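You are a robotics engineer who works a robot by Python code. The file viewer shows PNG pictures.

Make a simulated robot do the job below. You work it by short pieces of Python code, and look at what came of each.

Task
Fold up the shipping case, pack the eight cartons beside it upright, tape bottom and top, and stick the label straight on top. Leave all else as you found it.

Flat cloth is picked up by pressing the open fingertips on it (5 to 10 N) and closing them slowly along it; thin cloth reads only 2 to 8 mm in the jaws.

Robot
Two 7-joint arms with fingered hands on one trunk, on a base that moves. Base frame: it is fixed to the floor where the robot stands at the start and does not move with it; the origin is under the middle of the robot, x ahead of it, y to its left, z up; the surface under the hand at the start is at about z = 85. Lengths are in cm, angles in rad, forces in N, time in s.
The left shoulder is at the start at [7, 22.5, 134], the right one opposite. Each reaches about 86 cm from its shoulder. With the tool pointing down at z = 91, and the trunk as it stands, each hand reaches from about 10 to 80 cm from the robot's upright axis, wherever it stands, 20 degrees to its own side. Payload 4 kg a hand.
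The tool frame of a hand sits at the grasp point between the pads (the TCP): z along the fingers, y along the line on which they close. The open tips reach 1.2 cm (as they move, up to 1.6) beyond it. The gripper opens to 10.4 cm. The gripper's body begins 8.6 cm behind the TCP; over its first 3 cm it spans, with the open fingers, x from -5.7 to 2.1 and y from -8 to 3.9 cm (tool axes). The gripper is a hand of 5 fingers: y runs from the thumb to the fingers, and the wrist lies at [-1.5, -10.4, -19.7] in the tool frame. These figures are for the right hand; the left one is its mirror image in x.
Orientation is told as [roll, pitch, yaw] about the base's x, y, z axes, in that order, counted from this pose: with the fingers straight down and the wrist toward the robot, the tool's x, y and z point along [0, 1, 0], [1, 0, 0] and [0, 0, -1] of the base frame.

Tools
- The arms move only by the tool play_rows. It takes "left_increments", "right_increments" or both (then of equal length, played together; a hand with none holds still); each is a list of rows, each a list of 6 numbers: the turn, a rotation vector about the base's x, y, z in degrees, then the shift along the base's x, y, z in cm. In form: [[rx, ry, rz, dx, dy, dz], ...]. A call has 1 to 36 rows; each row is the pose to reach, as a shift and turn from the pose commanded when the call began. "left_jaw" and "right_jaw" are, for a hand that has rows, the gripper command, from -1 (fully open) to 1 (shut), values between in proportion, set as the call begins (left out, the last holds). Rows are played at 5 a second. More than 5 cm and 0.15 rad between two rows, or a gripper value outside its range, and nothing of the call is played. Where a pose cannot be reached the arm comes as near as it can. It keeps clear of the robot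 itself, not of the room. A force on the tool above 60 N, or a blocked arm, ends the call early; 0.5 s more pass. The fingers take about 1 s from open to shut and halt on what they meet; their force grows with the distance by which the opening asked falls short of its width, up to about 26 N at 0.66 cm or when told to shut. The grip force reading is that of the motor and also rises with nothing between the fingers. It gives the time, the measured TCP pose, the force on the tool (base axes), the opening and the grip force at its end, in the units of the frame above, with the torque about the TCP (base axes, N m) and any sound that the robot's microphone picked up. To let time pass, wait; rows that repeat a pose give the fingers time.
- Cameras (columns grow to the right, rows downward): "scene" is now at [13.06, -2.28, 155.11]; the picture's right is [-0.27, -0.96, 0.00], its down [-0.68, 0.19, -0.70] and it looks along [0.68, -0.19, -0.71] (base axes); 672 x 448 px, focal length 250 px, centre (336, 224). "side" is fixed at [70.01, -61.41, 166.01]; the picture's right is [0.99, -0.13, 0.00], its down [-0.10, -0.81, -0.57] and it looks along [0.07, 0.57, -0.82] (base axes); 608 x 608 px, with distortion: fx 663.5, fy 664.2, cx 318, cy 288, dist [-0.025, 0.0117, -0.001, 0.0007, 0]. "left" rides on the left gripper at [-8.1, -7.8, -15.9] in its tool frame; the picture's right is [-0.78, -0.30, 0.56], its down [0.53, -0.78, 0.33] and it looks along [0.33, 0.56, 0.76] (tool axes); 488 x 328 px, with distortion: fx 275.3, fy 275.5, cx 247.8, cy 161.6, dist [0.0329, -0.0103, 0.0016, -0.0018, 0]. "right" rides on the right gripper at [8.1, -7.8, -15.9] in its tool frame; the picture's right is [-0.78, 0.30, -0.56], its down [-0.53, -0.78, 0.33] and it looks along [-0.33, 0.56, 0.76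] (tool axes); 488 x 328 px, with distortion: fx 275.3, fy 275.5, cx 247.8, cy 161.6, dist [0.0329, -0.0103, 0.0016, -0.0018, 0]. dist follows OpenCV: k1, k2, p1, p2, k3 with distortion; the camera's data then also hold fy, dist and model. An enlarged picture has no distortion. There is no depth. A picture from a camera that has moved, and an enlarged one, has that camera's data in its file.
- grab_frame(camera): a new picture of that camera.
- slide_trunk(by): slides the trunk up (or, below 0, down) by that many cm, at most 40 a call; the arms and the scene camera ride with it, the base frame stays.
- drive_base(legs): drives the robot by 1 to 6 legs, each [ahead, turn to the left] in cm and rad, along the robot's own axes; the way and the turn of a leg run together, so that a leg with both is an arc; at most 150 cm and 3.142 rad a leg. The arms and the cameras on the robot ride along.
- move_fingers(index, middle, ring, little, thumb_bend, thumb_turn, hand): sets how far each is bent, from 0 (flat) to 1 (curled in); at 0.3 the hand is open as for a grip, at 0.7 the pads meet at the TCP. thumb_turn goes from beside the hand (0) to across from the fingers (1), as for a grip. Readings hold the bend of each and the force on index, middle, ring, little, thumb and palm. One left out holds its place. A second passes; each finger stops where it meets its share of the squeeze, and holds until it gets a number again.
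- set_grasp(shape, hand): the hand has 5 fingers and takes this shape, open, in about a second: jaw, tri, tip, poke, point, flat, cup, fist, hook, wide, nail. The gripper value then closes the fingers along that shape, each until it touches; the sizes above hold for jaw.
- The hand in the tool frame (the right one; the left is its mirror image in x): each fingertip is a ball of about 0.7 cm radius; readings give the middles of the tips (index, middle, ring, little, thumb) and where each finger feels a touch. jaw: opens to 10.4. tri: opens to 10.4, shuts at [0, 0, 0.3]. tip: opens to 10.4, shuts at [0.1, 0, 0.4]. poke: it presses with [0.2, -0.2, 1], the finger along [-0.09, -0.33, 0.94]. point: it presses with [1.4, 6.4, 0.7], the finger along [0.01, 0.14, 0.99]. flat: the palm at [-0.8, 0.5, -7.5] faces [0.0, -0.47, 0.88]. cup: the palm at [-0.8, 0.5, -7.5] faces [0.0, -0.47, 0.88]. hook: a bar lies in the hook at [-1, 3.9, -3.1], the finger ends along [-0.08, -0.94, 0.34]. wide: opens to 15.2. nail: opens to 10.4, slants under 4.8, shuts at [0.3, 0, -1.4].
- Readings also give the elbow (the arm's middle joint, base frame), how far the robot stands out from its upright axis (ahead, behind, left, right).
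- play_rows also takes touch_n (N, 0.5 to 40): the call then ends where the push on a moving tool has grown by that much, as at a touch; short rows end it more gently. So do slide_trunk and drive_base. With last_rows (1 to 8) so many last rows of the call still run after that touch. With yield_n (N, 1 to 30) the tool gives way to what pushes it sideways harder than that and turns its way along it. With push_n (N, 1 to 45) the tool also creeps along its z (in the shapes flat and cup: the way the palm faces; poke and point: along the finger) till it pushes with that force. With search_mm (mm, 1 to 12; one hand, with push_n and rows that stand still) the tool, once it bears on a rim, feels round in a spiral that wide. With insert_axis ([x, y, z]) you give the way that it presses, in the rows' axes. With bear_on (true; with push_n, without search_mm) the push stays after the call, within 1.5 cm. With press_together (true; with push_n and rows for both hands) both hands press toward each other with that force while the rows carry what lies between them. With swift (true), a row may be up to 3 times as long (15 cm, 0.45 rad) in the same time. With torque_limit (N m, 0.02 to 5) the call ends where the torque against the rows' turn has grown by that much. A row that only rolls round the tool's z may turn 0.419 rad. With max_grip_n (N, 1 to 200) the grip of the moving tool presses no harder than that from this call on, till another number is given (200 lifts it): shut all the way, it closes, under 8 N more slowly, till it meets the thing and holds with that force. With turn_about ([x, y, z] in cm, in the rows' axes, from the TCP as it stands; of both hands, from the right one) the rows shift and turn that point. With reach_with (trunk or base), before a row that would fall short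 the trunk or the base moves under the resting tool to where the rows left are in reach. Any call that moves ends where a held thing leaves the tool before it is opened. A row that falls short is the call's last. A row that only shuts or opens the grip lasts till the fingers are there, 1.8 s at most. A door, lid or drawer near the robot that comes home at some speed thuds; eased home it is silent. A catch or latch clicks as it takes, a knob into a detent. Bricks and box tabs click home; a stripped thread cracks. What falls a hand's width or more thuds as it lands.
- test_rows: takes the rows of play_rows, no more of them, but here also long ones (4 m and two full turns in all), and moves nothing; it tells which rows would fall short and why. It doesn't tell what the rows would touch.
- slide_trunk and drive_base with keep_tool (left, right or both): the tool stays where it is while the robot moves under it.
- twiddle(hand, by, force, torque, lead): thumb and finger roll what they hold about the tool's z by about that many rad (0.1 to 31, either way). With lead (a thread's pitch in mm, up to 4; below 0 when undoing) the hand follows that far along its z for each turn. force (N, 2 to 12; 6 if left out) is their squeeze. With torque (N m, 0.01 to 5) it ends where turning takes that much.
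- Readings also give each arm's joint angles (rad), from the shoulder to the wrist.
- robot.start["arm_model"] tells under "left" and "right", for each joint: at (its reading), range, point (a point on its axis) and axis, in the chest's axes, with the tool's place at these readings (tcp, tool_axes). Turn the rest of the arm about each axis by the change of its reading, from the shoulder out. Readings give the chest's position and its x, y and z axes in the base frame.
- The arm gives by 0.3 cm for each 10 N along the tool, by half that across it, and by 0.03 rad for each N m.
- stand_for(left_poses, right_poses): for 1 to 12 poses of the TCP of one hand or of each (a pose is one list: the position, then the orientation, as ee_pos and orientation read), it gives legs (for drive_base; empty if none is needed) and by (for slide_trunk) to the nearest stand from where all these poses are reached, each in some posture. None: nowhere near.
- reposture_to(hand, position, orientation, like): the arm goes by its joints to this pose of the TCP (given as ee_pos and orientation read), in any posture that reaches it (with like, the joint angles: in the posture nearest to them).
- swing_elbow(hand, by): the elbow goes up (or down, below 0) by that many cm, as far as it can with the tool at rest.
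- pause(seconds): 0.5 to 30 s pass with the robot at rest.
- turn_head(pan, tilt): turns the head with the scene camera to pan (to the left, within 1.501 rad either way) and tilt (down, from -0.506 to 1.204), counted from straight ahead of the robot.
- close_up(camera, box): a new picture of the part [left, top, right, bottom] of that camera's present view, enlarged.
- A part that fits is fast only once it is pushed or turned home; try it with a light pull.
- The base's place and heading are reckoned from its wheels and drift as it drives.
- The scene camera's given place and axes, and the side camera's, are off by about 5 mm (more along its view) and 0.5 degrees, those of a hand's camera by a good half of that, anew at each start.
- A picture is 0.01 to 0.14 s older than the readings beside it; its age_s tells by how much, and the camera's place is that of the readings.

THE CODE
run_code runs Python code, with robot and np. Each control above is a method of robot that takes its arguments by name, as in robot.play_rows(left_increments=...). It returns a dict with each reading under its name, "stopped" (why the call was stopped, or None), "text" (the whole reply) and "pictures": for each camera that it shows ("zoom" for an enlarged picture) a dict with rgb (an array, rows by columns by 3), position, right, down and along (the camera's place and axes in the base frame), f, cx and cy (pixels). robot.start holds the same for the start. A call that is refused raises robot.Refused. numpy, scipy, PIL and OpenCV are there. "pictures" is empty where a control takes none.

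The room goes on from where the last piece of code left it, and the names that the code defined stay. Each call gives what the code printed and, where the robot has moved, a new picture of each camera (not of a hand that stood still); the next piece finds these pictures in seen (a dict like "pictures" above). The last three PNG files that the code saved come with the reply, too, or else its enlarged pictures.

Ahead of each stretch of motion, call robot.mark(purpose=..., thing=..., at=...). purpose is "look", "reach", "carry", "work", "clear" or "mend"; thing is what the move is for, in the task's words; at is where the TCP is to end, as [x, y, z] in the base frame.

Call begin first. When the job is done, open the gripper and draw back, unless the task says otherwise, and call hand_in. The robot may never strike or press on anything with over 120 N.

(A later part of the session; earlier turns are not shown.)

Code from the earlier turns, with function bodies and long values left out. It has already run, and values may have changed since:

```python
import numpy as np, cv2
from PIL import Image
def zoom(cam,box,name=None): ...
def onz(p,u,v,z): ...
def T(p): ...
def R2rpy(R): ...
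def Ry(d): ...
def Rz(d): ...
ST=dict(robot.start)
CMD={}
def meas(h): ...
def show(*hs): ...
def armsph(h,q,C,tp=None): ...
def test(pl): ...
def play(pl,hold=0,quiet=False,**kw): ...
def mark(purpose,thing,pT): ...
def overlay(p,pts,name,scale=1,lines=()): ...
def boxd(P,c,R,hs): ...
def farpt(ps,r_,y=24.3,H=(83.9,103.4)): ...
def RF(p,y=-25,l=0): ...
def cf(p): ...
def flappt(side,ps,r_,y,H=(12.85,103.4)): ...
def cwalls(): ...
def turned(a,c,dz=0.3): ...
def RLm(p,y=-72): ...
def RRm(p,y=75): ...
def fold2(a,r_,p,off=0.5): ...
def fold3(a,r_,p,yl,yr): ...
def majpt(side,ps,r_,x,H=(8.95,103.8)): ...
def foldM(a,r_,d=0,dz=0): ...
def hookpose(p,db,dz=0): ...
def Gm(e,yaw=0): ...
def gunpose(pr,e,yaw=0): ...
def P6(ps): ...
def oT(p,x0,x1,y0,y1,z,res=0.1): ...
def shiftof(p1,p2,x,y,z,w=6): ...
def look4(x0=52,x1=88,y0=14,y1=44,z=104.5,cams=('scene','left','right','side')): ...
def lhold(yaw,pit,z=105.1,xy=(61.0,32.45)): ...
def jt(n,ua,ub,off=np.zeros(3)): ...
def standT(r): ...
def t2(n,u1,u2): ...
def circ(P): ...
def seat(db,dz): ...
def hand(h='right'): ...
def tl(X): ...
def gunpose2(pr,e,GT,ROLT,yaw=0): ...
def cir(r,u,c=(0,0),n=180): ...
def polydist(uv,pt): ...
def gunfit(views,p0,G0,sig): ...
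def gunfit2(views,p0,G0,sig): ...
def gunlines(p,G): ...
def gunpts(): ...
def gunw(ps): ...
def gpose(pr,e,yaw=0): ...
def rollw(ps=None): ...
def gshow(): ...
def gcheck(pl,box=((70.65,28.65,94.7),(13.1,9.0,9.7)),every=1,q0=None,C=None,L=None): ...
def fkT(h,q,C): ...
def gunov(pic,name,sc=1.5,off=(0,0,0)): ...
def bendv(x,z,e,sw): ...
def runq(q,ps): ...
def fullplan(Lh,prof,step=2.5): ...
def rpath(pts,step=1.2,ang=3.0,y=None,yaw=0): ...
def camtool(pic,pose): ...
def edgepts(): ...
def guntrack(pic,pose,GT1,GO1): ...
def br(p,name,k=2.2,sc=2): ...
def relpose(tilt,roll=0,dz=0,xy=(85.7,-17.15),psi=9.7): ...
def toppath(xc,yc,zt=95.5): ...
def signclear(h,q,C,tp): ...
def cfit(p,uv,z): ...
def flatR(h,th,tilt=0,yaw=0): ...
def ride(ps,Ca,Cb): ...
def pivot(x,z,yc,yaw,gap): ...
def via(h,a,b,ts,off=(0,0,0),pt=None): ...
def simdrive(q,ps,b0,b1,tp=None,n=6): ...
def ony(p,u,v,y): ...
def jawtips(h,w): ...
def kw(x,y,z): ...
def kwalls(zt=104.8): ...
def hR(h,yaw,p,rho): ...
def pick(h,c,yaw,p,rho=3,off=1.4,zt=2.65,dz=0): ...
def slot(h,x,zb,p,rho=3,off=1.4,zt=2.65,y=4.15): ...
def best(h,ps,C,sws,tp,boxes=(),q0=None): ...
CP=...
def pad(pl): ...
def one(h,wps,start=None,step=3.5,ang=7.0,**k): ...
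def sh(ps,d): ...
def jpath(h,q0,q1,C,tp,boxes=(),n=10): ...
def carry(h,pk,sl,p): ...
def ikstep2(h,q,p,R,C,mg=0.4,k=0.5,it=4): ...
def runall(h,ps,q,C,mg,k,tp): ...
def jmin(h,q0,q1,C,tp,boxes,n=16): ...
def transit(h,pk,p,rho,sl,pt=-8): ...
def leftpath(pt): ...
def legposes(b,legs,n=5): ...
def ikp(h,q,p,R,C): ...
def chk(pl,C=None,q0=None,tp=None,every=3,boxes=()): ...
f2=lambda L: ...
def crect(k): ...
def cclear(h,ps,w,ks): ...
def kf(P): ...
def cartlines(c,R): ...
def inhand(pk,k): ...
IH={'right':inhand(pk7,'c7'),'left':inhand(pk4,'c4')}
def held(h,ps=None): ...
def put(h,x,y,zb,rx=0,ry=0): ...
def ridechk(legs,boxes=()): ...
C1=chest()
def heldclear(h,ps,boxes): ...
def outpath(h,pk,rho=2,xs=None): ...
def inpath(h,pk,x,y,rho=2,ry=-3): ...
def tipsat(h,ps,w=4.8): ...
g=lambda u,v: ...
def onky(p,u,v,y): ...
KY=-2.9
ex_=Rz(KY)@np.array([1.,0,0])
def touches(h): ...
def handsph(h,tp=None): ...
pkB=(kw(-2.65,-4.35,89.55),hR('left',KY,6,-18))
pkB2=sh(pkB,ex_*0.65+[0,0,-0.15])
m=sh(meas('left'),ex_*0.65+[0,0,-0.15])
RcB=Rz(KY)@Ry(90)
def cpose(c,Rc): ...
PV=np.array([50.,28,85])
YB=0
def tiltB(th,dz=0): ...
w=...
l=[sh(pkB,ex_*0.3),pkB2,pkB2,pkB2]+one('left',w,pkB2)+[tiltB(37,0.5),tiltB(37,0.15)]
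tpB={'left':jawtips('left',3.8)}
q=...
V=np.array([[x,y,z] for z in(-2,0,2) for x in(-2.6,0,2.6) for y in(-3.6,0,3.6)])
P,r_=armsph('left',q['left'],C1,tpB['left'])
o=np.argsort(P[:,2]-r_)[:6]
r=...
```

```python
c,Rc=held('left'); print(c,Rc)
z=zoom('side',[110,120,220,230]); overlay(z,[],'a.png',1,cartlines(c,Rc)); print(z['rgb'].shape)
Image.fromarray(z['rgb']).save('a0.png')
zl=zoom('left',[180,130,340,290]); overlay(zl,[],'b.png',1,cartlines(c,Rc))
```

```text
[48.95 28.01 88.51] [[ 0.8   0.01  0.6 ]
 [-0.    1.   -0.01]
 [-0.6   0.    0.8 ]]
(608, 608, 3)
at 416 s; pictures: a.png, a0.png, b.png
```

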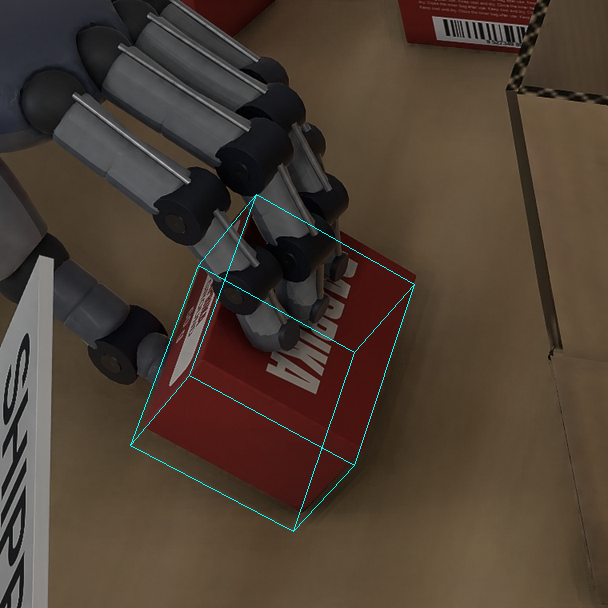

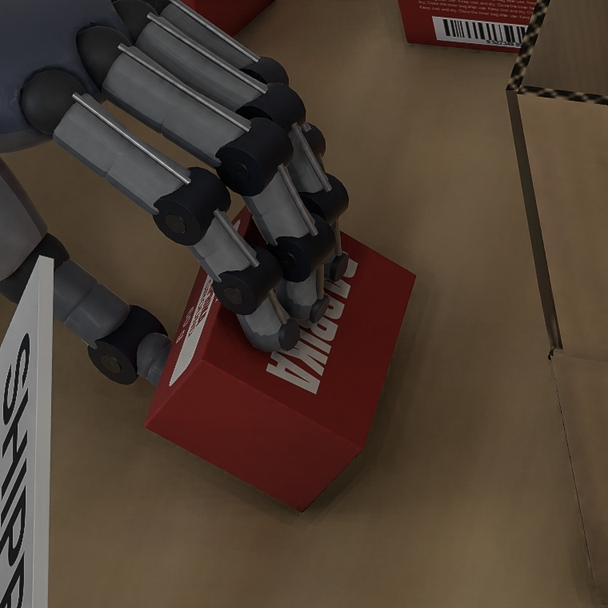

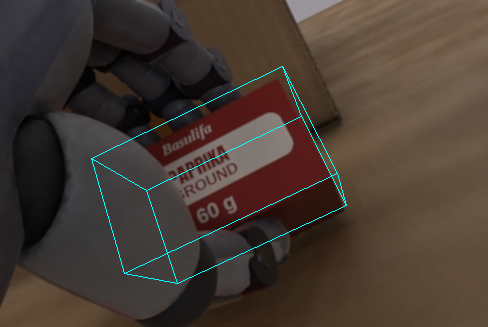

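```python
c0=CMD['left']
mark('mend','carton',c0[0]+[-1.9,0,0])
r=play({'left':[sh(c0,(0,0,-0.2)),sh(c0,(0,0,-0.4))]},touch_n=2)
c1=CMD['left']
def jv(w): return 1-2*w/10.4
print(jv(7.4))
pl=[c1,sh(c1,(0,0,0.05)),sh(c1,(-0.4,0,0.2)),sh(c1,(-0.9,0,0.3)),sh(c1,(-1.4,0,0.4)),sh(c1,(-1.8,0,0.5)),sh(c1,(-2.0,0,0.6))]
r=play({'left':pl},left_jaw=jv(6.0))
hand('left')
```

```text
STOPPED: stopped in row 2 (left hand): the force on the tool changed by as much as was asked; the commanded pose now lies on the row's line, as far along as the tool got
["left joints allow a turn about the tool's z of: [1.92, -1.92]", 'stops so far: 2', "stopped in row 2 (left hand): the force on the tool changed by as much as was asked; the commanded pose now lies on the row's line, as far along as the tool got"]
left p [47.73 27.62 89.23] rpy [-15. -47.  -4.] F [-0.1  0.6  0.6] Tq [ 0.03 -0.03 -0.01] w 3.37 ff [5.4, 2.0, 1.6, 0.5, 9.3, 0.1] elb [ 10.  19. 114.] q [-0.41  0.23  0.13  1.33  2.16 -1.06 -2.04]
-0.42307692307692313
["left joints allow a turn about the tool's z of: [1.92, -1.92]", 'stops so far: 2']
left p [45.82 27.49 89.79] rpy [-15. -47.  -4.] F [-0.3 -0.1 -0.2] Tq [ 0.02  0.01 -0.01] w 5.94 ff [0.1, 0.1, 0.0, 0.0, 0.1, 0.0] elb [  8.  18. 114.] q [-0.46  0.24  0.16  1.37  2.17 -1.08 -2.03]
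tips [[-0.64, 3.57, 0.39], [1.1, 3.7, 0.42], [2.77, 3.71, -0.05], [4.13, 3.94, -1.24], [-0.02, -3.74, 0.27]]
bend [0.47, 0.47, 0.47, 0.47, 0.47, 1.0] ff [0.1, 0.1, 0.0, 0.0, 0.1, 0.0] grip 0.1
[]
at 419 s; pictures: scene, left, side
```

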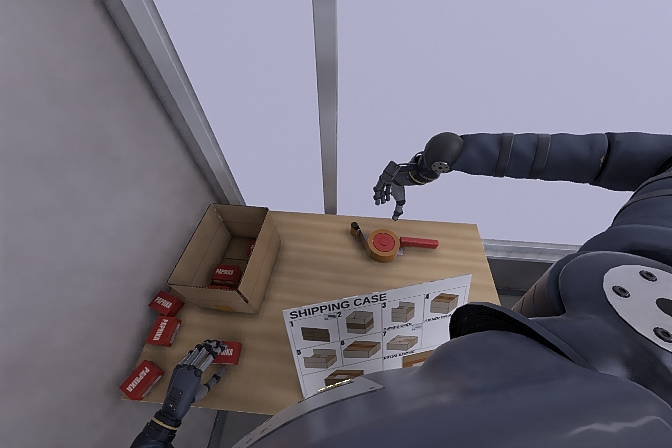

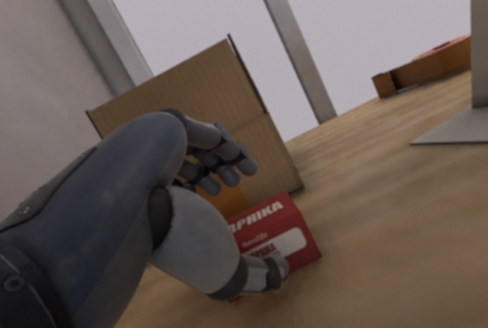

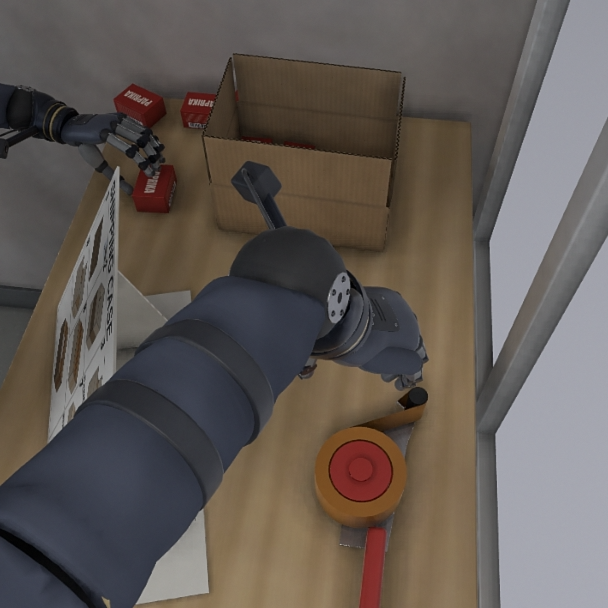

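```python
z=zoom('side',[110,130,210,230],'a.png')
zs=zoom('scene',[170,200,290,320],'b.png'); print(zs['rgb'].shape)
zc=zoom('scene',[110,280,250,420],'c.png')
```

```text
(448, 672, 3)
at 419 s; pictures: a.png, b.png, c.png
```

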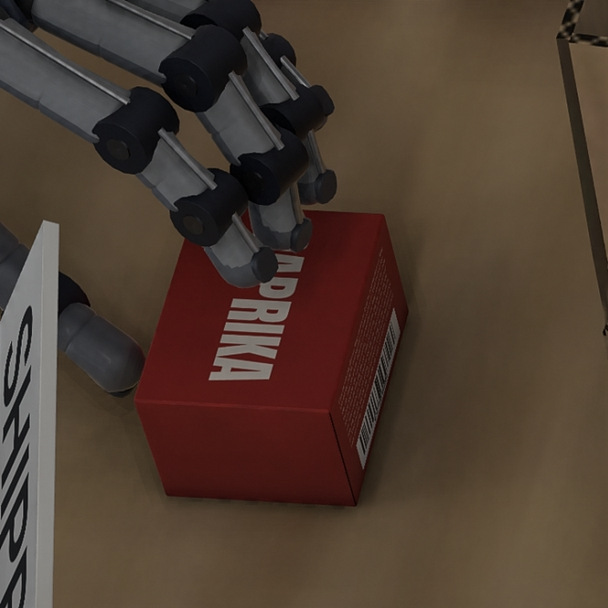

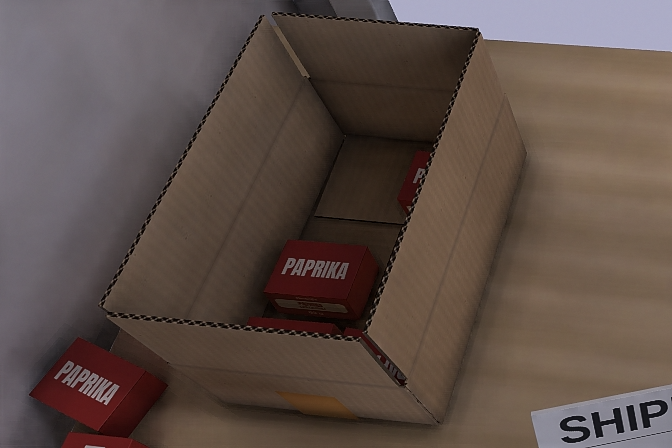

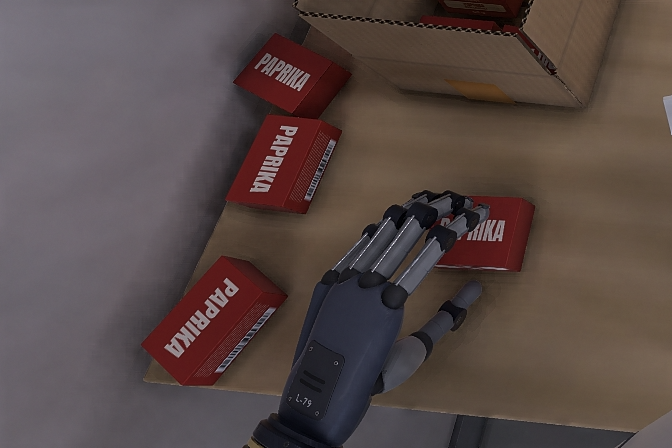

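```python
for u,v in [(136,401),(330,409),(385,215)]: print(T(onz(z,u,v,89)))
for u,v in [(166,496),(356,505),(409,314)]: print(T(onz(z,u,v,85)))
print('scene')
for u,v in [(520,199),(503,267)]: print(T(onz(zc,u,v,89)))
print('B_L')
for u,v in [(288,240),(368,247),(347,300),(264,291)]: print(kf(T(onz(zs,u,v,89.5))))
print('A_L', [kf(T(onz(zs,u,v,89.65))).round(1) for u,v in [(252,319),(337,325)]])
print('A_R', [kf(T(onz(zs,u,v,89.65))).round(1) for u,v in [(349,329)]])
print('C_R', [kf(T(onz(zs,u,v,89.65))).round(1) for u,v in [(416,152),(398,196)]])
print('case top', [kf(T(onz(zs,u,v,104.65))).round(1) for u,v in [(272,15),(479,29),(366,334),(101,305),(109,314),(358,337)]])
print('case bottom', [kf(T(onz(zs,u,v,85))).round(1) for u,v in [(441,423),(526,152)]])
print('flap edge', [kf(T(onz(zs,u,v,85.65))).round(1) for u,v in [(316,216),(403,223),(345,135)]])
```

```text
[45.44 24.89 89.  ]
[50.52 25.2  89.  ]
[50.23 32.26 89.  ]
[45.26 25.13 85.  ]
[50.4  25.42 85.  ]
[50.13 32.46 85.  ]
scene
[50.56 25.19 89.  ]
[45.45 25.   89.  ]
B_L
[-0.22  7.83 89.5 ]
[ 0.05  0.67 89.5 ]
[-4.87  0.69 89.5 ]
[-5.01  7.92 89.5 ]
A_L [array([-7.5,  7.8, 89.6]), array([-7.1,  0.6, 89.6])]
A_R [array([-7.3, -0.5, 89.6])]
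C_R [array([ 9.9, -0.4, 89.6]), array([ 5.2, -0.3, 89.6])]
case top [array([ 12.6,   8.5, 104.6]), array([ 13.4,  -8.8, 104.6]), array([-12.4,  -8.8, 104.6]), array([-12.8,   9.4, 104.6]), array([-13.3,   8.5, 104.6]), array([-12.7,  -8.3, 104.6])]
case bottom [array([-12.5,  -8.7,  85. ]), array([13.9, -8.9, 85. ])]
flap edge [array([ 4.1,  8.5, 85.6]), array([ 4.5,  0.2, 85.6]), array([13.1,  9.1, 85.6])]
at 419 s; pictures: none, as the robot has not moved
```

```python
CP['c8']=((47.83,28.57),2.8)
pk=pick('left',CP['c8'][0],2.8,9,-18,0.6,2.85)
cur=CMD['left']
th=np.array([0,-4.5,0.25])
wps=via('left',cur,pk,[0.33,0.66],off=(-0.2,0,0.6),pt=th)+[pk]
l1=one('left',wps,step=3.5,ang=8)
for x in l1: print(x[0].round(1),np.degrees(R2rpy(x[1])).round(0),cclear('left',x,7.4,['c8']))
IH['left']=inhand(pk,'c8')
q=chk({'left':l1},tp={'left':jawtips('left',7.4)},every=3,boxes=kwalls())
top_=put('left',0.3,-3.8,106.3)
w2=[sh(pk,(0,0,4.5)),(np.array([50,28,101.5]),hR('left',2,7,-18)),(np.array([55.5,27.6,109.5]),hR('left',1,6,-18)),(np.array([65,27.2,110.3]),hR('left',-1,8,-18)),top_,put('left',0.0,-4.0,103.3),put('left',-0.3,-4.1,96)]
l2=one('left',w2,start=pk,step=4.3)
q2=chk({'left':l2},q0=q,tp={'left':jawtips('left',4.8)},every=3,boxes=kwalls()); heldclear('left',l2,kwalls())
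l3=one('left',[put('left',0.3,-4.1,88.2),put('left',1.5,-4.1,87.7),put('left',4.9,-4.1,87.7),put('left',-2.9,-4.1,87.7),put('left',-3,-4.1,85.6)],start=l2[-1],step=2,smooth=False)
q3=chk({'left':l3},q0=q2,tp={'left':jawtips('left',4.8)},every=2,boxes=kwalls())
```

```text
[46.  27.6 89.9] [-16. -43.  -3.] {'c8': (1.72, 13), 'table': 0.9, 'wall': 16.62}
[46.4 27.7 89.9] [-16. -35.  -3.] {'c8': (1.71, 13), 'table': 1.39, 'wall': 16.64}
[46.8 27.7 89.9] [-17. -27.  -2.] {'c8': (1.61, 10), 'table': 1.9, 'wall': 16.65}
[47.1 27.8 89.6] [-17. -19.  -1.] {'c8': (1.06, 10), 'table': 2.22, 'wall': 16.65}
[47.4 27.8 89.2] [-18. -11.  -1.] {'c8': (0.78, 10), 'table': 2.42, 'wall': 16.63}
[47.6 27.9 88.8] [-18.  -3.  -1.] {'c8': (0.81, 9), 'table': 2.49, 'wall': 16.6}
[47.8 27.9 88.2] [-18.   5.  -0.] {'c8': (0.98, 9), 'table': 1.26, 'wall': 16.55}
[47.9 28.  87.8] [-18.   9.  -0.] {'c8': (1.01, 10), 'table': 0.61, 'wall': 16.52}
0 l [46. 28. 90.] elb [  7.  19. 115.] [-0.5  0.3  0.1  1.4  2.1 -1.  -1.9]
3 l [47. 28. 90.] elb [  5.  28. 118.] [-0.5  0.6 -0.2  1.7  1.6 -0.5 -1.1]
6 l [48. 28. 88.] elb [ 10.  32. 117.] [-0.2  0.6 -0.3  1.8  0.9 -0.8 -0.2]
7 l [48. 28. 88.] elb [ 11.  32. 117.] [-0.2  0.6 -0.4  1.7  0.9 -0.9 -0.1]
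n 8 {'l sign': (16.6, 7, 18), 'l err': (-0.0, 7, 0), 'l wall': (14.6, 0, 17), 'l elbwall': (16.0, 7, 11), 'l box': (4.1, 7, 32), 'arms': (34.0, 7, 0)}
0 l [48. 28. 90.] elb [ 10.  32. 117.] [-0.2  0.6 -0.3  1.8  0.9 -0.9 -0.1]
3 l [ 50.  28. 101.] elb [ 10.  35. 119.] [-0.2  0.7 -0.3  2.1  0.9 -1.1  0.1]
6 l [ 56.  28. 110.] elb [ 18.  38. 118.] [ 0.1  0.7 -0.3  2.2  0.9 -1.4  0.3]
9 l [ 67.  27. 110.] elb [ 31.  37. 118.] [ 0.5  0.4 -0.5  1.8  0.9 -1.5  0.2]
12 l [ 72.  26. 104.] elb [ 35.  34. 118.] [ 0.6  0.3 -0.6  1.5  0.9 -1.3  0.1]
14 l [72. 26. 99.] elb [ 34.  33. 117.] [ 0.5  0.3 -0.6  1.4  0.9 -1.2 -0. ]
n 15 {'l sign': (16.8, 0, 18), 'l err': (-0.0, 14, 0), 'l wall': (10.7, 7, 7), 'l elbwall': (10.7, 7, 7), 'l box': (2.4, 4, 36), 'arms': (30.9, 11, 0)}
carton clear (1.15, 14)
0 l [72. 26. 98.] elb [ 34.  33. 117.] [ 0.5  0.3 -0.6  1.3  0.8 -1.2 -0. ]
2 l [72. 26. 94.] elb [ 35.  32. 117.] [ 0.5  0.3 -0.6  1.2  0.9 -1.1 -0.1]
4 l [73. 26. 91.] elb [ 36.  31. 117.] [ 0.5  0.2 -0.6  1.   0.9 -1.  -0.2]
6 l [77. 26. 91.] elb [ 41.  29. 119.] [ 0.7  0.1 -0.6  0.8  0.9 -0.9 -0.3]
8 l [74. 26. 91.] elb [ 37.  31. 117.] [ 0.6  0.2 -0.6  1.   0.9 -1.  -0.2]
10 l [70. 26. 91.] elb [ 33.  32. 116.] [ 0.5  0.3 -0.6  1.2  0.9 -1.  -0.2]
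12 l [69. 26. 88.] elb [ 33.  31. 115.] [ 0.4  0.3 -0.6  1.1  0.9 -1.  -0.2]
n 13 {'l sign': (16.0, 11, 18), 'l err': (-0.0, 12, 0), 'l wall': (15.5, 12, 17), 'l elbwall': (15.5, 0, 7), 'l box': (0.1, 12, 16), 'arms': (33.2, 0, 0)}
at 419 s; pictures: none, as the robot has not moved
```

```python
l2=one('left',w2[:-2]+[put('left',-0.4,-3.9,103.3),put('left',-1.5,-3.9,96),put('left',-2.2,-4.0,92)],start=pk,step=4.3)
heldclear('left',l2,kwalls())
mark('reach','carton',pk[0])
r=play({'left':l1},left_jaw=-0.42)
if not r['stopped']:
    r=play({'left':[pk]*3},left_jaw=1,max_grip_n=10)
    if not r['stopped'] and 4.3<ST['left_width']<5.6:
        mark('carry','carton',put('left',-3,-4.1,85.65)[0])
        r=play({'left':l2})
hand('left')
```

```text
carton clear (1.25, 15)
["left joints allow a turn about the tool's z of: [2.967, -1.745]", 'stops so far: 2']
left p [47.7  27.87 87.77] rpy [-18.   8.   0.] F [-0.1 -0.8 -0.2] Tq [ 0.   -0.02 -0.03] w 7.3 ff [0.0, 0.0, 0.0, 0.1, 0.0, 0.0] elb [ 11.  31. 117.] q [-0.21  0.6  -0.34  1.75  0.87 -0.89 -0.16]
["left joints allow a turn about the tool's z of: [2.967, -1.745]", 'stops so far: 2']
left p [47.92 27.98 87.77] rpy [-18.   8.   0.] F [ 0.1 -0.1  0.2] Tq [ 0.02 -0.06  0.04] w 4.64 ff [5.1, 3.1, 1.4, 0.4, 9.9, 0.0] elb [ 11.  31. 116.] q [-0.21  0.6  -0.34  1.75  0.87 -0.89 -0.16]
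["left joints allow a turn about the tool's z of: [1.047, -2.094]", 'stops so far: 2']
left p [70.09 26.31 94.62] rpy [-18.   9.  -6.] F [-0.2  0.7  0.1] Tq [ 0.01 -0.01  0.02] w 4.64 ff [4.9, 3.1, 1.3, 0.7, 9.8, 0.1] elb [ 32.  33. 116.] q [ 0.46  0.3  -0.59  1.32  0.84 -1.11 -0.09]
tips [[-0.58, 2.93, 0.41], [1.05, 3.0, 0.34], [2.82, 2.88, 0.17], [4.2, 2.66, -1.22], [0.07, -3.32, 0.28]]
bend [0.53, 0.53, 0.53, 0.57, 0.53, 1.0] ff [4.9, 3.1, 1.3, 0.7, 9.8, 0.1] grip 9.8
['left_touch: [[-0.65, 2.5, 0.51], [0.95, 2.52, 0.35], [2.82, 2.37, 0.07], [4.12, 2.19, -1.09], [0.0, -2.86, 0.22]]']
at 427 s; pictures: scene, left, side
```

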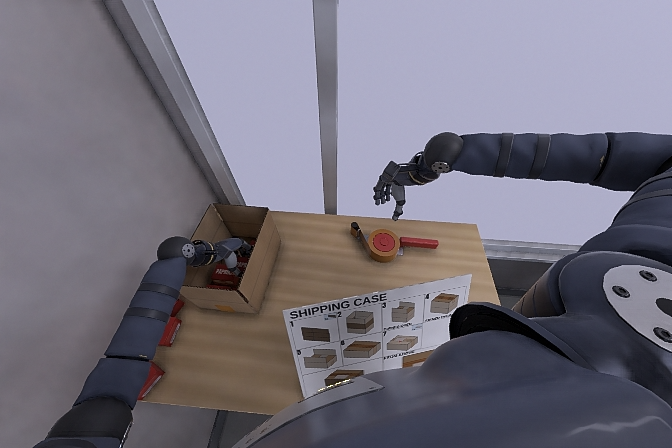

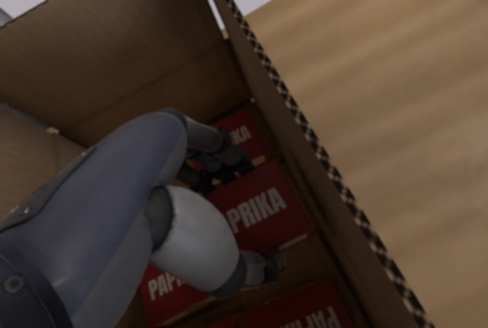

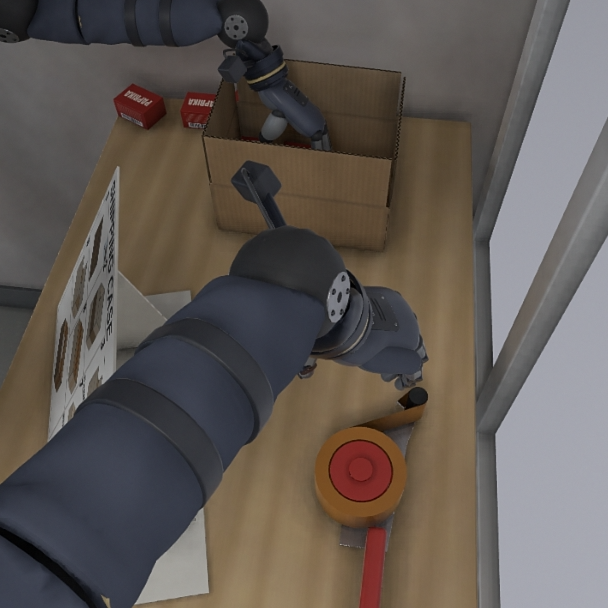

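```python
def kcart(x,y,zb=85.65): return cartlines(kw(x,y,zb+2),Rz(KY))
def toplines(L): return [L[1]]
c,Rc=held('left'); print(kf(c))
p=seen['left']; p2=dict(p); p2['rgb']=np.clip(255*(p['rgb']/255.)**0.6,0,255).astype(np.uint8)
overlay(p2,[],'a.png',2,toplines(cartlines(c,Rc))+toplines(kcart(7.6,-4.0))+toplines(kcart(-10.05,-4.1))+toplines(kcart(-2.5,4.3,85.5)))
zs=zoom('scene',[190,220,280,280],'b.png')
```

```text
[-2.32 -4.19 93.77]
at 427 s; pictures: a.png, b.png
```

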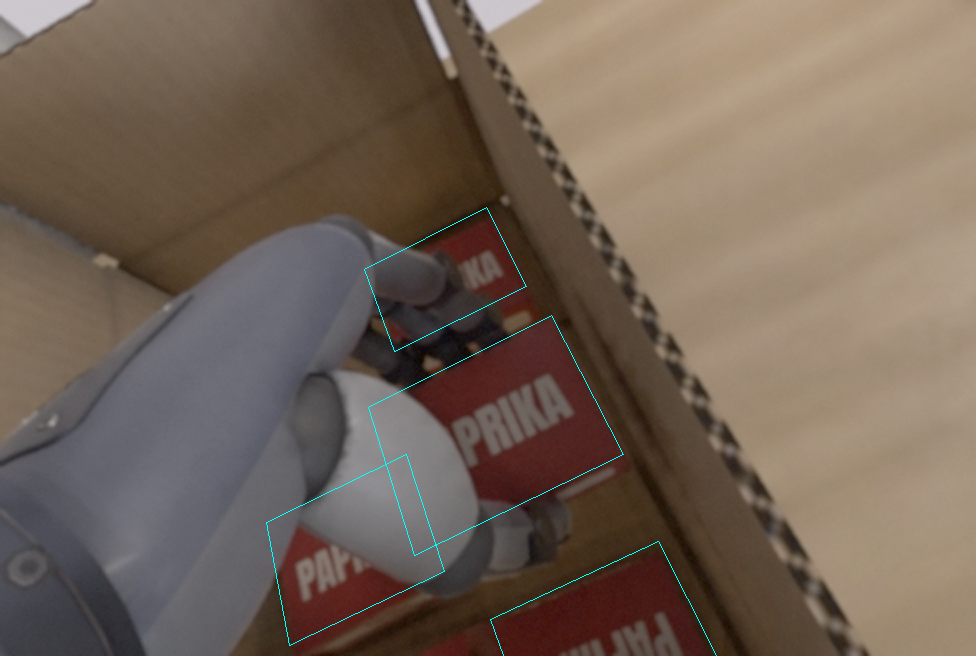

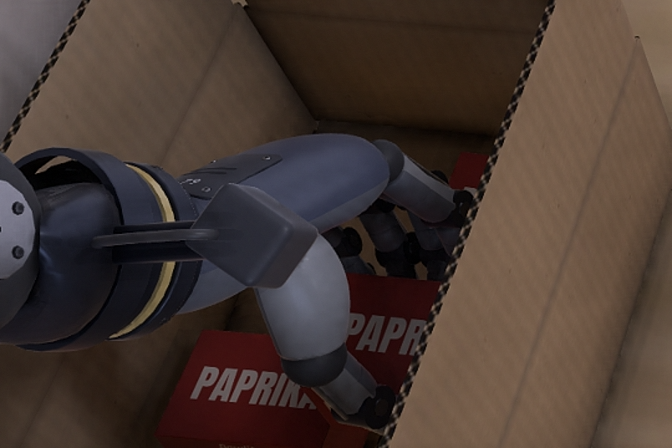

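```python
l3=one('left',[put('left',-2.1,-4.1,88),put('left',-1.2,-4.1,86.3),put('left',1.3,-4.1,86.25)],step=1.2)
r=play({'left':l3},touch_n=5)
print(kf(held('left')[0]))
```

```text
["left joints allow a turn about the tool's z of: [0.524, -1.571]", 'stops so far: 2']
left p [73.8  26.17 88.68] rpy [-18.   9.  -6.] F [-1.1 -0.4  0.3] Tq [-0.01 -0.04  0.  ] w 4.57 ff [5.0, 4.7, 1.4, 0.2, 10.0, 0.0] elb [ 37.  30. 117.] q [ 0.56  0.15 -0.61  0.93  0.88 -0.95 -0.28]
[ 1.39 -4.13 87.83]
at 431 s; pictures: scene, left, side
```

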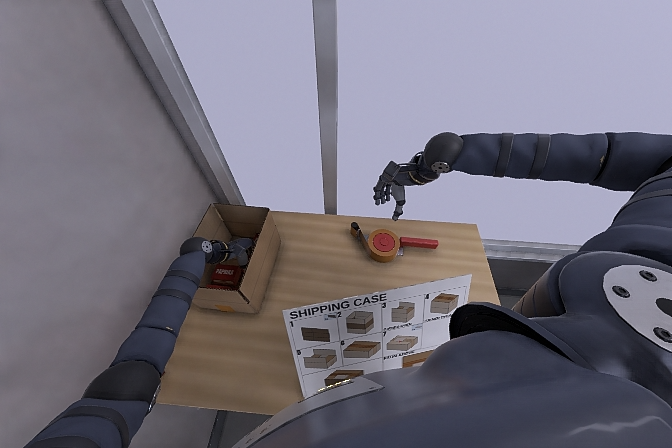

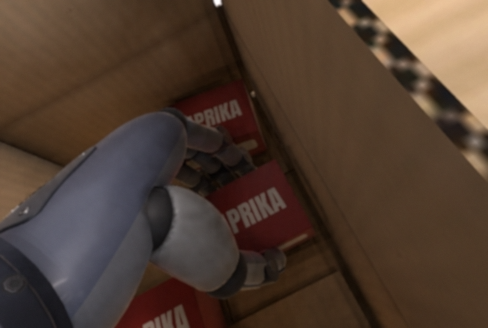

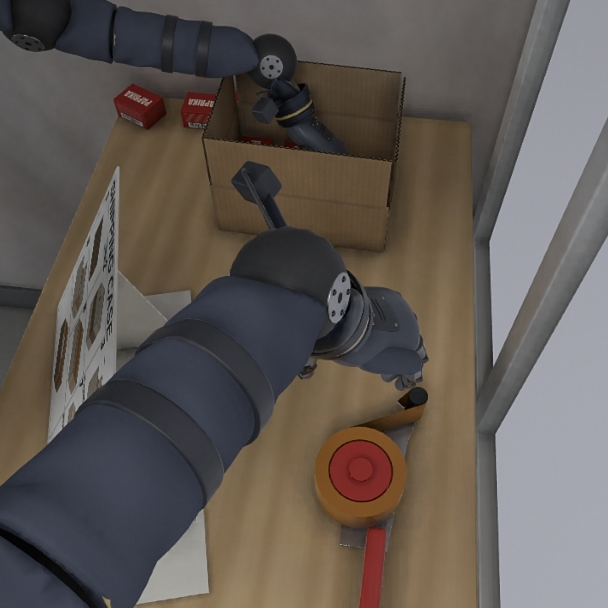

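```python
def brt(p,gm=0.6):
    p2=dict(p); p2['rgb']=np.clip(255*(p['rgb']/255.)**gm,0,255).astype(np.uint8); return p2
c,Rc=held('left'); print(kf(c),CMD['left'][0],meas('left')[0])
overlay(brt(seen['left']),[kw(12.7,-8.7,85.65),kw(4.2,-8.7,85.65),kw(-4.2,-8.7,85.65)],'a.png',2,toplines(cartlines(c,Rc))+kcart(10.15,-4.0)+toplines(kcart(-2.5,4.3,85.5)))
```

```text
[ 1.39 -4.13 87.83] [73.71 26.21 89.1 ] [73.8  26.17 88.68]
at 431 s; pictures: a.png
```

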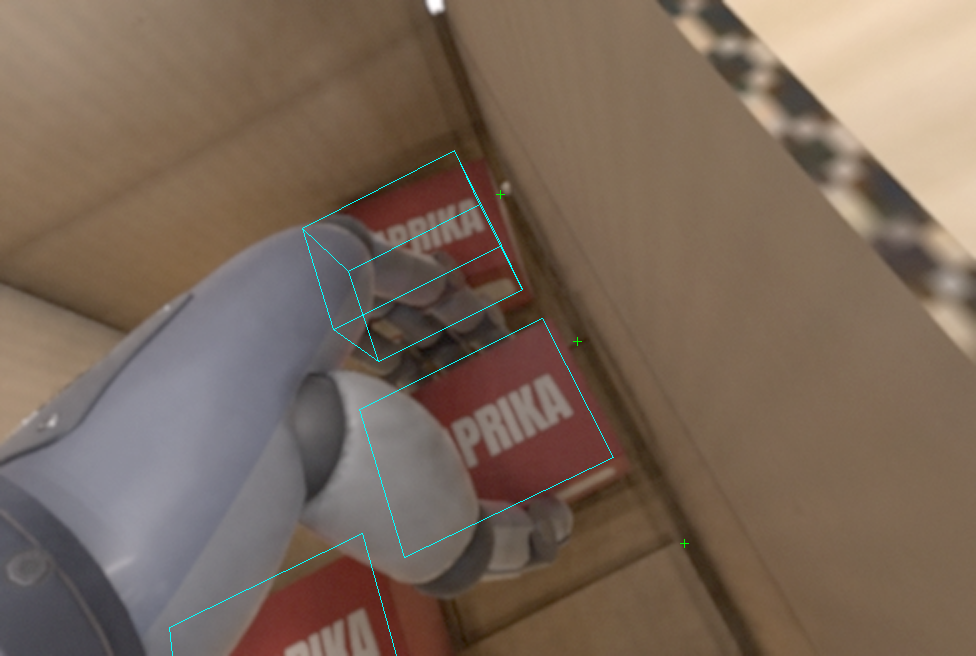

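```python
p=seen['left']
k2=lambda p,u,v,z: kf(T(onz(p,(u+.5)/2-.5,(v+.5)/2-.5,z))).round(2)
print(k2(p,483,158,89.65),k2(p,425,163,89.65),k2(p,532,300,85.65),k2(p,506,188,85.65),k2(p,672,538,85.65),k2(p,560,298,85.65))
```

```text
[11.66 -8.53 89.65] [12.84 -6.29 89.65] [ 6.85 -7.79 85.65] [12.86 -9.11 85.65] [-3.9  -8.4  85.65] [ 6.34 -8.91 85.65]
at 431 s; pictures: none, as the robot has not moved
```

```python
l3=one('left',[put('left',2.15,-4.0,86.5)],step=0.5)
r=play({'left':l3},touch_n=3)
l4=one('left',[put('left',-1.0,-4.0,86.6),put('left',-2.9,-4.0,86.5),put('left',-3.0,-4.0,85.9)],step=1.5)
r=play({'left':l4},touch_n=3)
print(kf(held('left')[0]))
```

```text
["left joints allow a turn about the tool's z of: [0.524, -1.571]", 'stops so far: 2']
left p [74.59 26.27 89.21] rpy [-18.   9.  -6.] F [-1.9 -0.5 -0.4] Tq [ 0.01 -0.03  0.01] w 4.57 ff [4.8, 5.5, 1.2, 0.2, 10.1, 0.1] elb [ 38.  30. 117.] q [ 0.58  0.14 -0.61  0.9   0.89 -0.95 -0.29]
["left joints allow a turn about the tool's z of: [0.873, -1.745]", 'stops so far: 2']
left p [69.37 26.4  88.44] rpy [-18.   9.  -6.] F [ 0.2  0.  -0.1] Tq [ 0.07  0.01 -0.01] w 4.57 ff [4.8, 3.4, 1.4, 0.5, 9.9, 0.0] elb [ 32.  31. 115.] q [ 0.43  0.26 -0.6   1.14  0.87 -0.98 -0.23]
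[-3.04 -4.13 87.59]
at 434 s; pictures: scene, left, side
```

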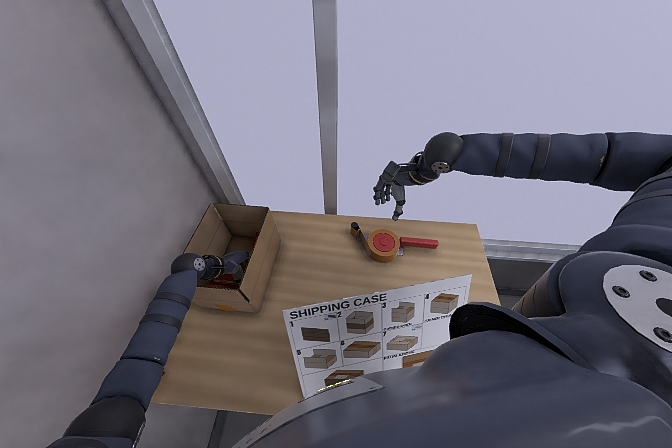

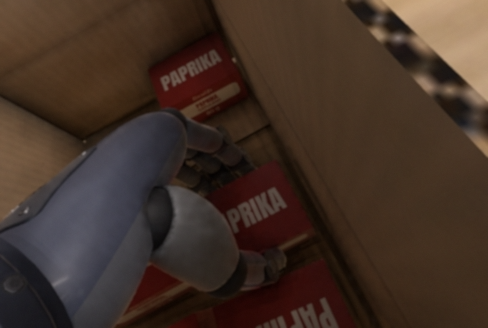

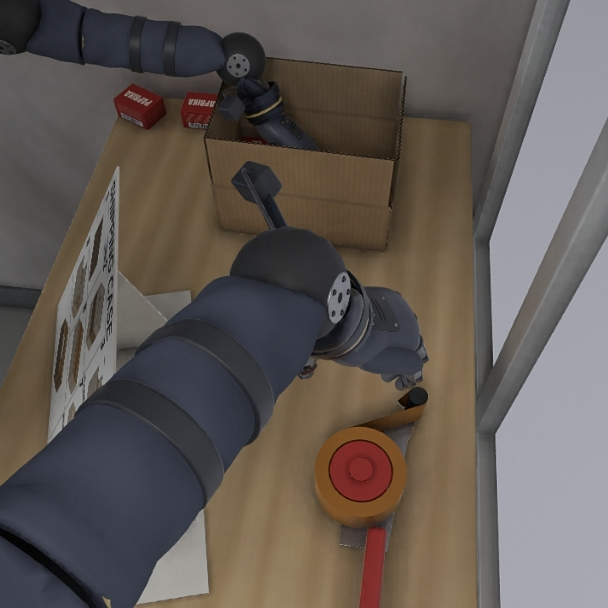

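```python
for nm,uv in [('c2',[(267,115),(319,119),(283,209),(227,201)]),('c3',[(277,34),(333,63),(295,115),(234,83)]),('c1',[(221,257),(260,291),(185,385),(143,344)])]:
    print(nm,cfit(zc,uv,89))
print(np.array([k2(seen['left'],u,v,89.65) for u,v in [(298,134),(434,68),(468,146),(320,200)]]))
def kbox(x,y,zb=85.65): return (kw(x,y,zb+2),(2.55,3.55,2.0),KY)
def hclear(h,ps,w,boxes):
    hs,hr=handsph(h,jawtips(h,w)); P=hs@ps[1].T+ps[0]; o=[]
    for b in boxes:
        d=boxd(P,np.array(b[0]),Rz(b[2]),np.array(b[1]))-hr; o.append((round(float(d.min()),2),int(d.argmin())))
    return o
IHs=dict(IH)
import io,contextlib
def qchk(pl,**k):
    s=io.StringIO()
    with contextlib.redirect_stdout(s): q=chk(pl,every=0,**k)
    return q,s.getvalue().strip()
for p_,rho,off in [(-5,-20,0.6),(0,-18,0.6),(3,-18,0.6),(0,-12,0.6),(4,-12,0.8)]:
    pk=pick('left',CP['c2'][0],89,p_,rho,off,2.9); IH['left']=inhand(pk,'c2')
    print(p_,rho,'pick',cclear('left',pk,7.0,['c1','c2','c3']),hclear('left',pk,7.0,kwalls()))
    ps=put('left',2.0,-4.0,85.6)
    print('   put',hclear('left',ps,5.5,kwalls()+[kbox(-4.95,-4.1),kbox(10.1,-4.3),kbox(-2.5,4.3,85.5)]))
    print('   ',qchk({'left':[ps]*3},tp={'left':jawtips('left',5.5)},boxes=kwalls())[1])
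IH.update(IHs)
```

```text
c2 (array([51.94, 47.65]), np.float64(7.29), np.float64(4.96), np.float64(1.7), np.float64(179.0))
c3 (array([59.36, 50.39]), np.float64(7.18), np.float64(5.09), np.float64(71.2), np.float64(72.7))
c1 (array([40.09, 47.55]), np.float64(6.91), np.float64(5.04), np.float64(156.4), np.float64(154.6))
[[13.28 -1.45 89.65]
 [12.96 -8.32 89.65]
 [ 8.05 -8.05 89.65]
 [ 9.15 -1.43 89.65]]
-5 -20 pick {'c1': (4.06, 7), 'c2': (0.87, 12), 'c3': (3.02, 9), 'table': 1.59, 'wall': -0.11} [(2.45, 0), (28.21, 0), (3.4, 0), (13.09, 0)]
   put [(2.87, 0), (4.77, 18), (3.74, 2), (0.33, 0), (0.14, 13), (0.01, 19), (3.77, 22)]
    n 3 {'l sign': (17.0, 2, 18), 'l err': (-0.0, 2, 0), 'l wall': (15.5, 0, 17), 'l elbwall': (18.0, 0, 11), 'l box': (-2.2, 2, 16), 'arms': (34.0, 2, 0)}
0 -18 pick {'c1': (4.35, 7), 'c2': (0.88, 10), 'c3': (2.91, 9), 'table': 1.33, 'wall': -0.52} [(2.37, 0), (27.91, 0), (2.66, 0), (14.49, 0)]
   put [(4.4, 2), (4.35, 18), (4.0, 2), (0.66, 0), (0.13, 13), (-0.16, 19), (3.87, 22)]
    n 3 {'l sign': (17.3, 0, 18), 'l err': (-0.0, 2, 0), 'l wall': (15.9, 2, 17), 'l elbwall': (18.0, 0, 11), 'l box': (-0.7, 2, 16), 'arms': (34.0, 2, 0)}
3 -18 pick {'c1': (4.37, 7), 'c2': (0.87, 10), 'c3': (2.84, 9), 'table': 1.12, 'wall': -0.75} [(2.7, 0), (28.1, 0), (2.75, 0), (15.46, 0)]
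   put [(5.23, 2), (4.12, 18), (3.89, 2), (1.08, 0), (0.14, 13), (-0.25, 19), (3.89, 22)]
    n 3 {'l sign': (17.9, 2, 18), 'l err': (-0.0, 2, 0), 'l wall': (15.8, 2, 17), 'l elbwall': (17.9, 0, 11), 'l box': (0.2, 2, 15), 'arms': (34.0, 2, 0)}
0 -12 pick {'c1': (4.53, 12), 'c2': (0.88, 9), 'c3': (2.92, 9), 'table': 1.56, 'wall': -0.52} [(0.47, 0), (25.94, 0), (0.9, 0), (14.14, 0)]
   put [(4.35, 0), (4.35, 18), (5.5, 2), (-0.07, 0), (0.13, 13), (-0.16, 19), (4.17, 22)]
    n 3 {'l sign': (15.9, 0, 18), 'l err': (-0.0, 2, 0), 'l wall': (17.8, 0, 17), 'l elbwall': (18.9, 2, 11), 'l box': (-0.2, 2, 16), 'arms': (34.0, 2, 0)}
4 -12 pick {'c1': (4.8, 12), 'c2': (0.86, 10), 'c3': (2.67, 9), 'table': 1.27, 'wall': -0.81} [(0.78, 0), (25.93, 0), (0.8, 0), (15.41, 0)]
   put [(5.51, 2), (4.05, 18), (5.61, 2), (0.48, 0), (0.14, 13), (-0.28, 19), (4.41, 22)]
    n 3 {'l sign': (16.5, 0, 18), 'l err': (-0.0, 2, 0), 'l wall': (18.0, 2, 17), 'l elbwall': (18.9, 0, 11), 'l box': (0.5, 2, 18), 'arms': (34.0, 2, 0)}
at 434 s; pictures: none, as the robot has not moved
```

```python
CP['c2']=((52.15,47.65),90); CP['c3']=((59.5,50.42),-18); CP['c1']=((40.3,47.58),65)
pk=sh(pick('left',CP['c2'][0],90,0,-18,0.6,2.9),(0,-0.15,0))
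cur=CMD['left']
w=[sh(cur,(0.1,0,4)),(kw(-1.8,-4.2,98),cur[1]),(kw(-1,-3.8,107.5),hR('left',0,7,-18)),(np.array([65,31.,109.5]),hR('left',18,3,-18)),(np.array([55.5,39,108.]),hR('left',50,0,-18)),(np.array([52.6,45.3,100]),hR('left',80,-1,-18)),(pk[0]+[0,-0.3,5],hR('left',89,0,-18))]
l1=one('left',w,step=4.3,ang=8)
q=chk({'left':l1+one('left',[pk],start=l1[-1],step=2)},tp={'left':jawtips('left',6.6)},every=2,boxes=kwalls())
print(cclear('left',pk,6.6,['c1','c2','c3']))
test({'left':l1+[pk]})
for i,x in enumerate(l1): print(i,x[0].round(1),hclear('left',x,5.7 if i<4 else 6.6,kwalls()))
```

```text
0 l [69. 27. 91.] elb [ 32.  32. 115.] [ 0.4  0.3 -0.6  1.2  0.9 -1.  -0.2]
2 l [71. 27. 98.] elb [ 33.  33. 117.] [ 0.5  0.3 -0.6  1.4  0.8 -1.2 -0. ]
4 l [ 71.  27. 107.] elb [ 34.  35. 118.] [ 0.6  0.3 -0.5  1.6  0.8 -1.4  0.1]
6 l [ 68.  29. 109.] elb [ 29.  36. 117.] [ 0.4  0.4 -0.4  1.8  0.7 -1.4  0.4]
8 l [ 63.  33. 109.] elb [ 22.  36. 116.] [ 0.2  0.5 -0.3  2.1  0.6 -1.3  0.6]
10 l [ 58.  36. 109.] elb [ 16.  34. 116.] [ 0.   0.6 -0.2  2.2  0.5 -1.3  0.8]
12 l [ 55.  40. 108.] elb [ 14.  32. 116.] [-0.1  0.6 -0.1  2.2  0.3 -1.3  0.9]
14 l [ 53.  43. 104.] elb [ 13.  29. 114.] [-0.2  0.5 -0.   2.1  0.1 -1.3  1.1]
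16 l [53. 46. 99.] elb [ 15.  26. 113.] [-0.2  0.3 -0.   2.  -0.1 -1.2  1.2]
18 l [53. 47. 93.] elb [ 17.  24. 112.] [-0.1  0.3 -0.   1.8 -0.3 -1.1  1.4]
20 l [53. 47. 90.] elb [ 17.  23. 112.] [-0.1  0.3 -0.   1.7 -0.3 -1.   1.4]
22 l [53. 48. 88.] elb [ 18.  23. 112.] [-0.1  0.2 -0.   1.6 -0.3 -1.   1.4]
n 23 {'l sign': (15.9, 0, 18), 'l err': (-0.0, 22, 0), 'l wall': (-0.2, 22, 36), 'l elbwall': (12.5, 7, 7), 'l box': (2.0, 0, 20), 'arms': (31.8, 4, 0)}
{'c1': (4.07, 12), 'c2': (0.53, 10), 'c3': (2.79, 9), 'table': 1.33, 'wall': -0.18}
TEST: every row is in reach
0 [69.4 26.5 90.7] [(2.03, 2), (8.65, 18), (3.77, 2), (2.68, 9)]
1 [69.8 26.6 94.6] [(4.07, 2), (8.29, 18), (4.71, 5), (2.78, 9)]
2 [70.6 26.9 98.5] [(5.76, 22), (7.48, 18), (4.73, 5), (3.12, 9)]
3 [ 71.1  27.  103.1] [(6.36, 22), (7.18, 18), (6.06, 20), (3.35, 9)]
4 [ 71.4  27.2 106.9] [(7.33, 13), (8.01, 19), (7.33, 21), (3.85, 9)]
5 [ 70.6  27.7 108.3] [(7.13, 13), (9.44, 17), (7.14, 21), (5.32, 9)]
6 [ 67.8  29.3 109.2] [(5.36, 13), (12.57, 15), (6.16, 12), (6.7, 13)]
7 [ 65.   31.  109.5] [(4.13, 13), (15.64, 15), (5.09, 12), (7.72, 13)]
8 [ 62.6  32.7 109.4] [(3.85, 13), (18.18, 15), (4.17, 12), (8.59, 13)]
9 [ 60.1  34.5 109.2] [(3.24, 11), (20.86, 15), (2.98, 11), (9.94, 13)]
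10 [ 57.9  36.4 108.8] [(2.4, 11), (23.42, 15), (2.4, 11), (11.63, 13)]
11 [ 56.1  38.2 108.3] [(2.64, 9), (25.61, 15), (2.64, 9), (13.28, 13)]
12 [ 55.   39.8 107.6] [(3.15, 9), (27.35, 15), (3.15, 9), (14.63, 13)]
13 [ 54.   41.5 106.2] [(4.63, 9), (29.03, 15), (4.63, 9), (15.92, 13)]
14 [ 53.2  43.1 104.1] [(6.7, 9), (30.64, 9), (6.7, 9), (17.06, 22)]
15 [ 52.7  44.5 101.7] [(7.48, 13), (31.97, 9), (7.49, 13), (17.91, 22)]
16 [52.6 45.7 98.9] [(7.2, 13), (31.74, 0), (7.2, 13), (17.21, 0)]
17 [52.7 46.8 95.1] [(6.99, 13), (29.8, 0), (6.99, 13), (15.87, 0)]
18 [52.8 47.2 92.9] [(5.98, 0), (28.85, 0), (6.26, 0), (15.38, 0)]
at 434 s; pictures: scene, side
```

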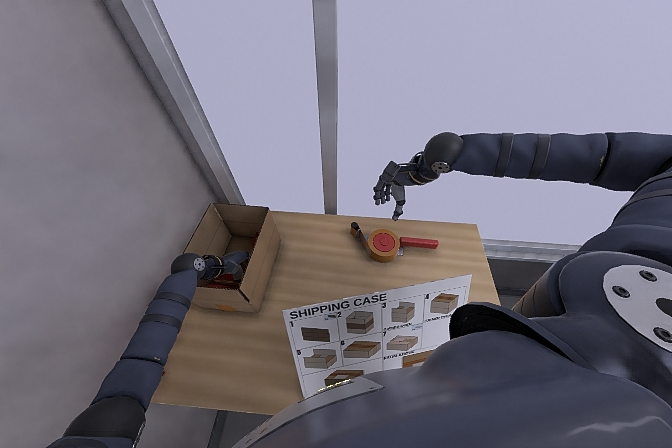

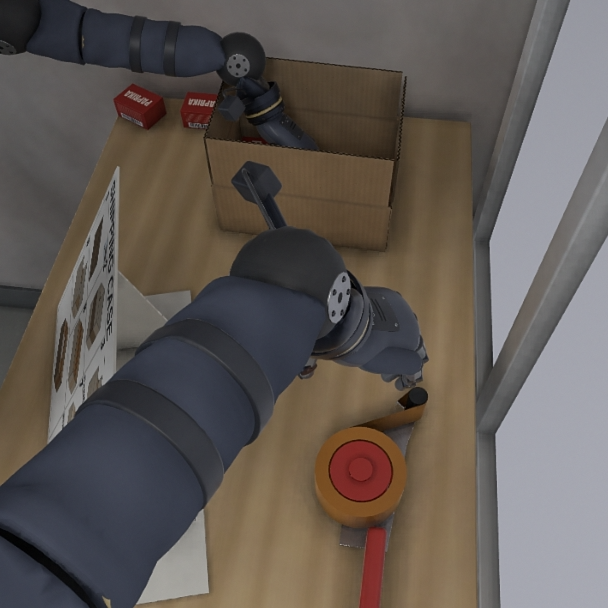

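```python
mark('clear','carton',l1[1][0])
r=play({'left':[cur,cur]+l1[:2]},left_jaw=-0.1)
if not r['stopped']:
    mark('reach','carton',pk[0])
    r=play({'left':l1[2:]},left_jaw=jv(6.7))
def rect(k): c,s,yw=crect(k); return cartlines(c,Rz(yw))
overlay(brt(seen['left']),[],'a.png',2,toplines(rect('c2'))+toplines(rect('c3')))
zs=zoom('scene',[170,200,290,320],'b.png')
z=zoom('side',[110,40,260,190]); overlay(z,[],'c.png',1,toplines(rect('c2'))+toplines(rect('c1')))
```

```text
["left joints allow a turn about the tool's z of: [1.222, -2.094]", 'stops so far: 2']
left p [69.55 26.43 94.44] rpy [-18.   8.  -5.] F [0.  0.4 0.7] Tq [0.01 0.   0.  ] w 5.72 ff [0.1, 0.0, 0.1, 0.0, 0.1, 0.0] elb [ 32.  32. 116.] q [ 0.44  0.31 -0.58  1.34  0.84 -1.11 -0.09]
["left joints allow a turn about the tool's z of: [6.283, -3.316]", 'stops so far: 2']
left p [52.63 47.16 92.66] rpy [-18.   0.  89.] F [ 0.9 -0.9  0.7] Tq [0.   0.03 0.01] w 6.59 ff [0.0, 0.1, 0.0, 0.1, 0.1, 0.0] elb [ 17.  23. 112.] q [-0.13  0.25 -0.02  1.76 -0.27 -1.1   1.34]
at 440 s; pictures: scene, left, side, a.png, b.png, c.png
```

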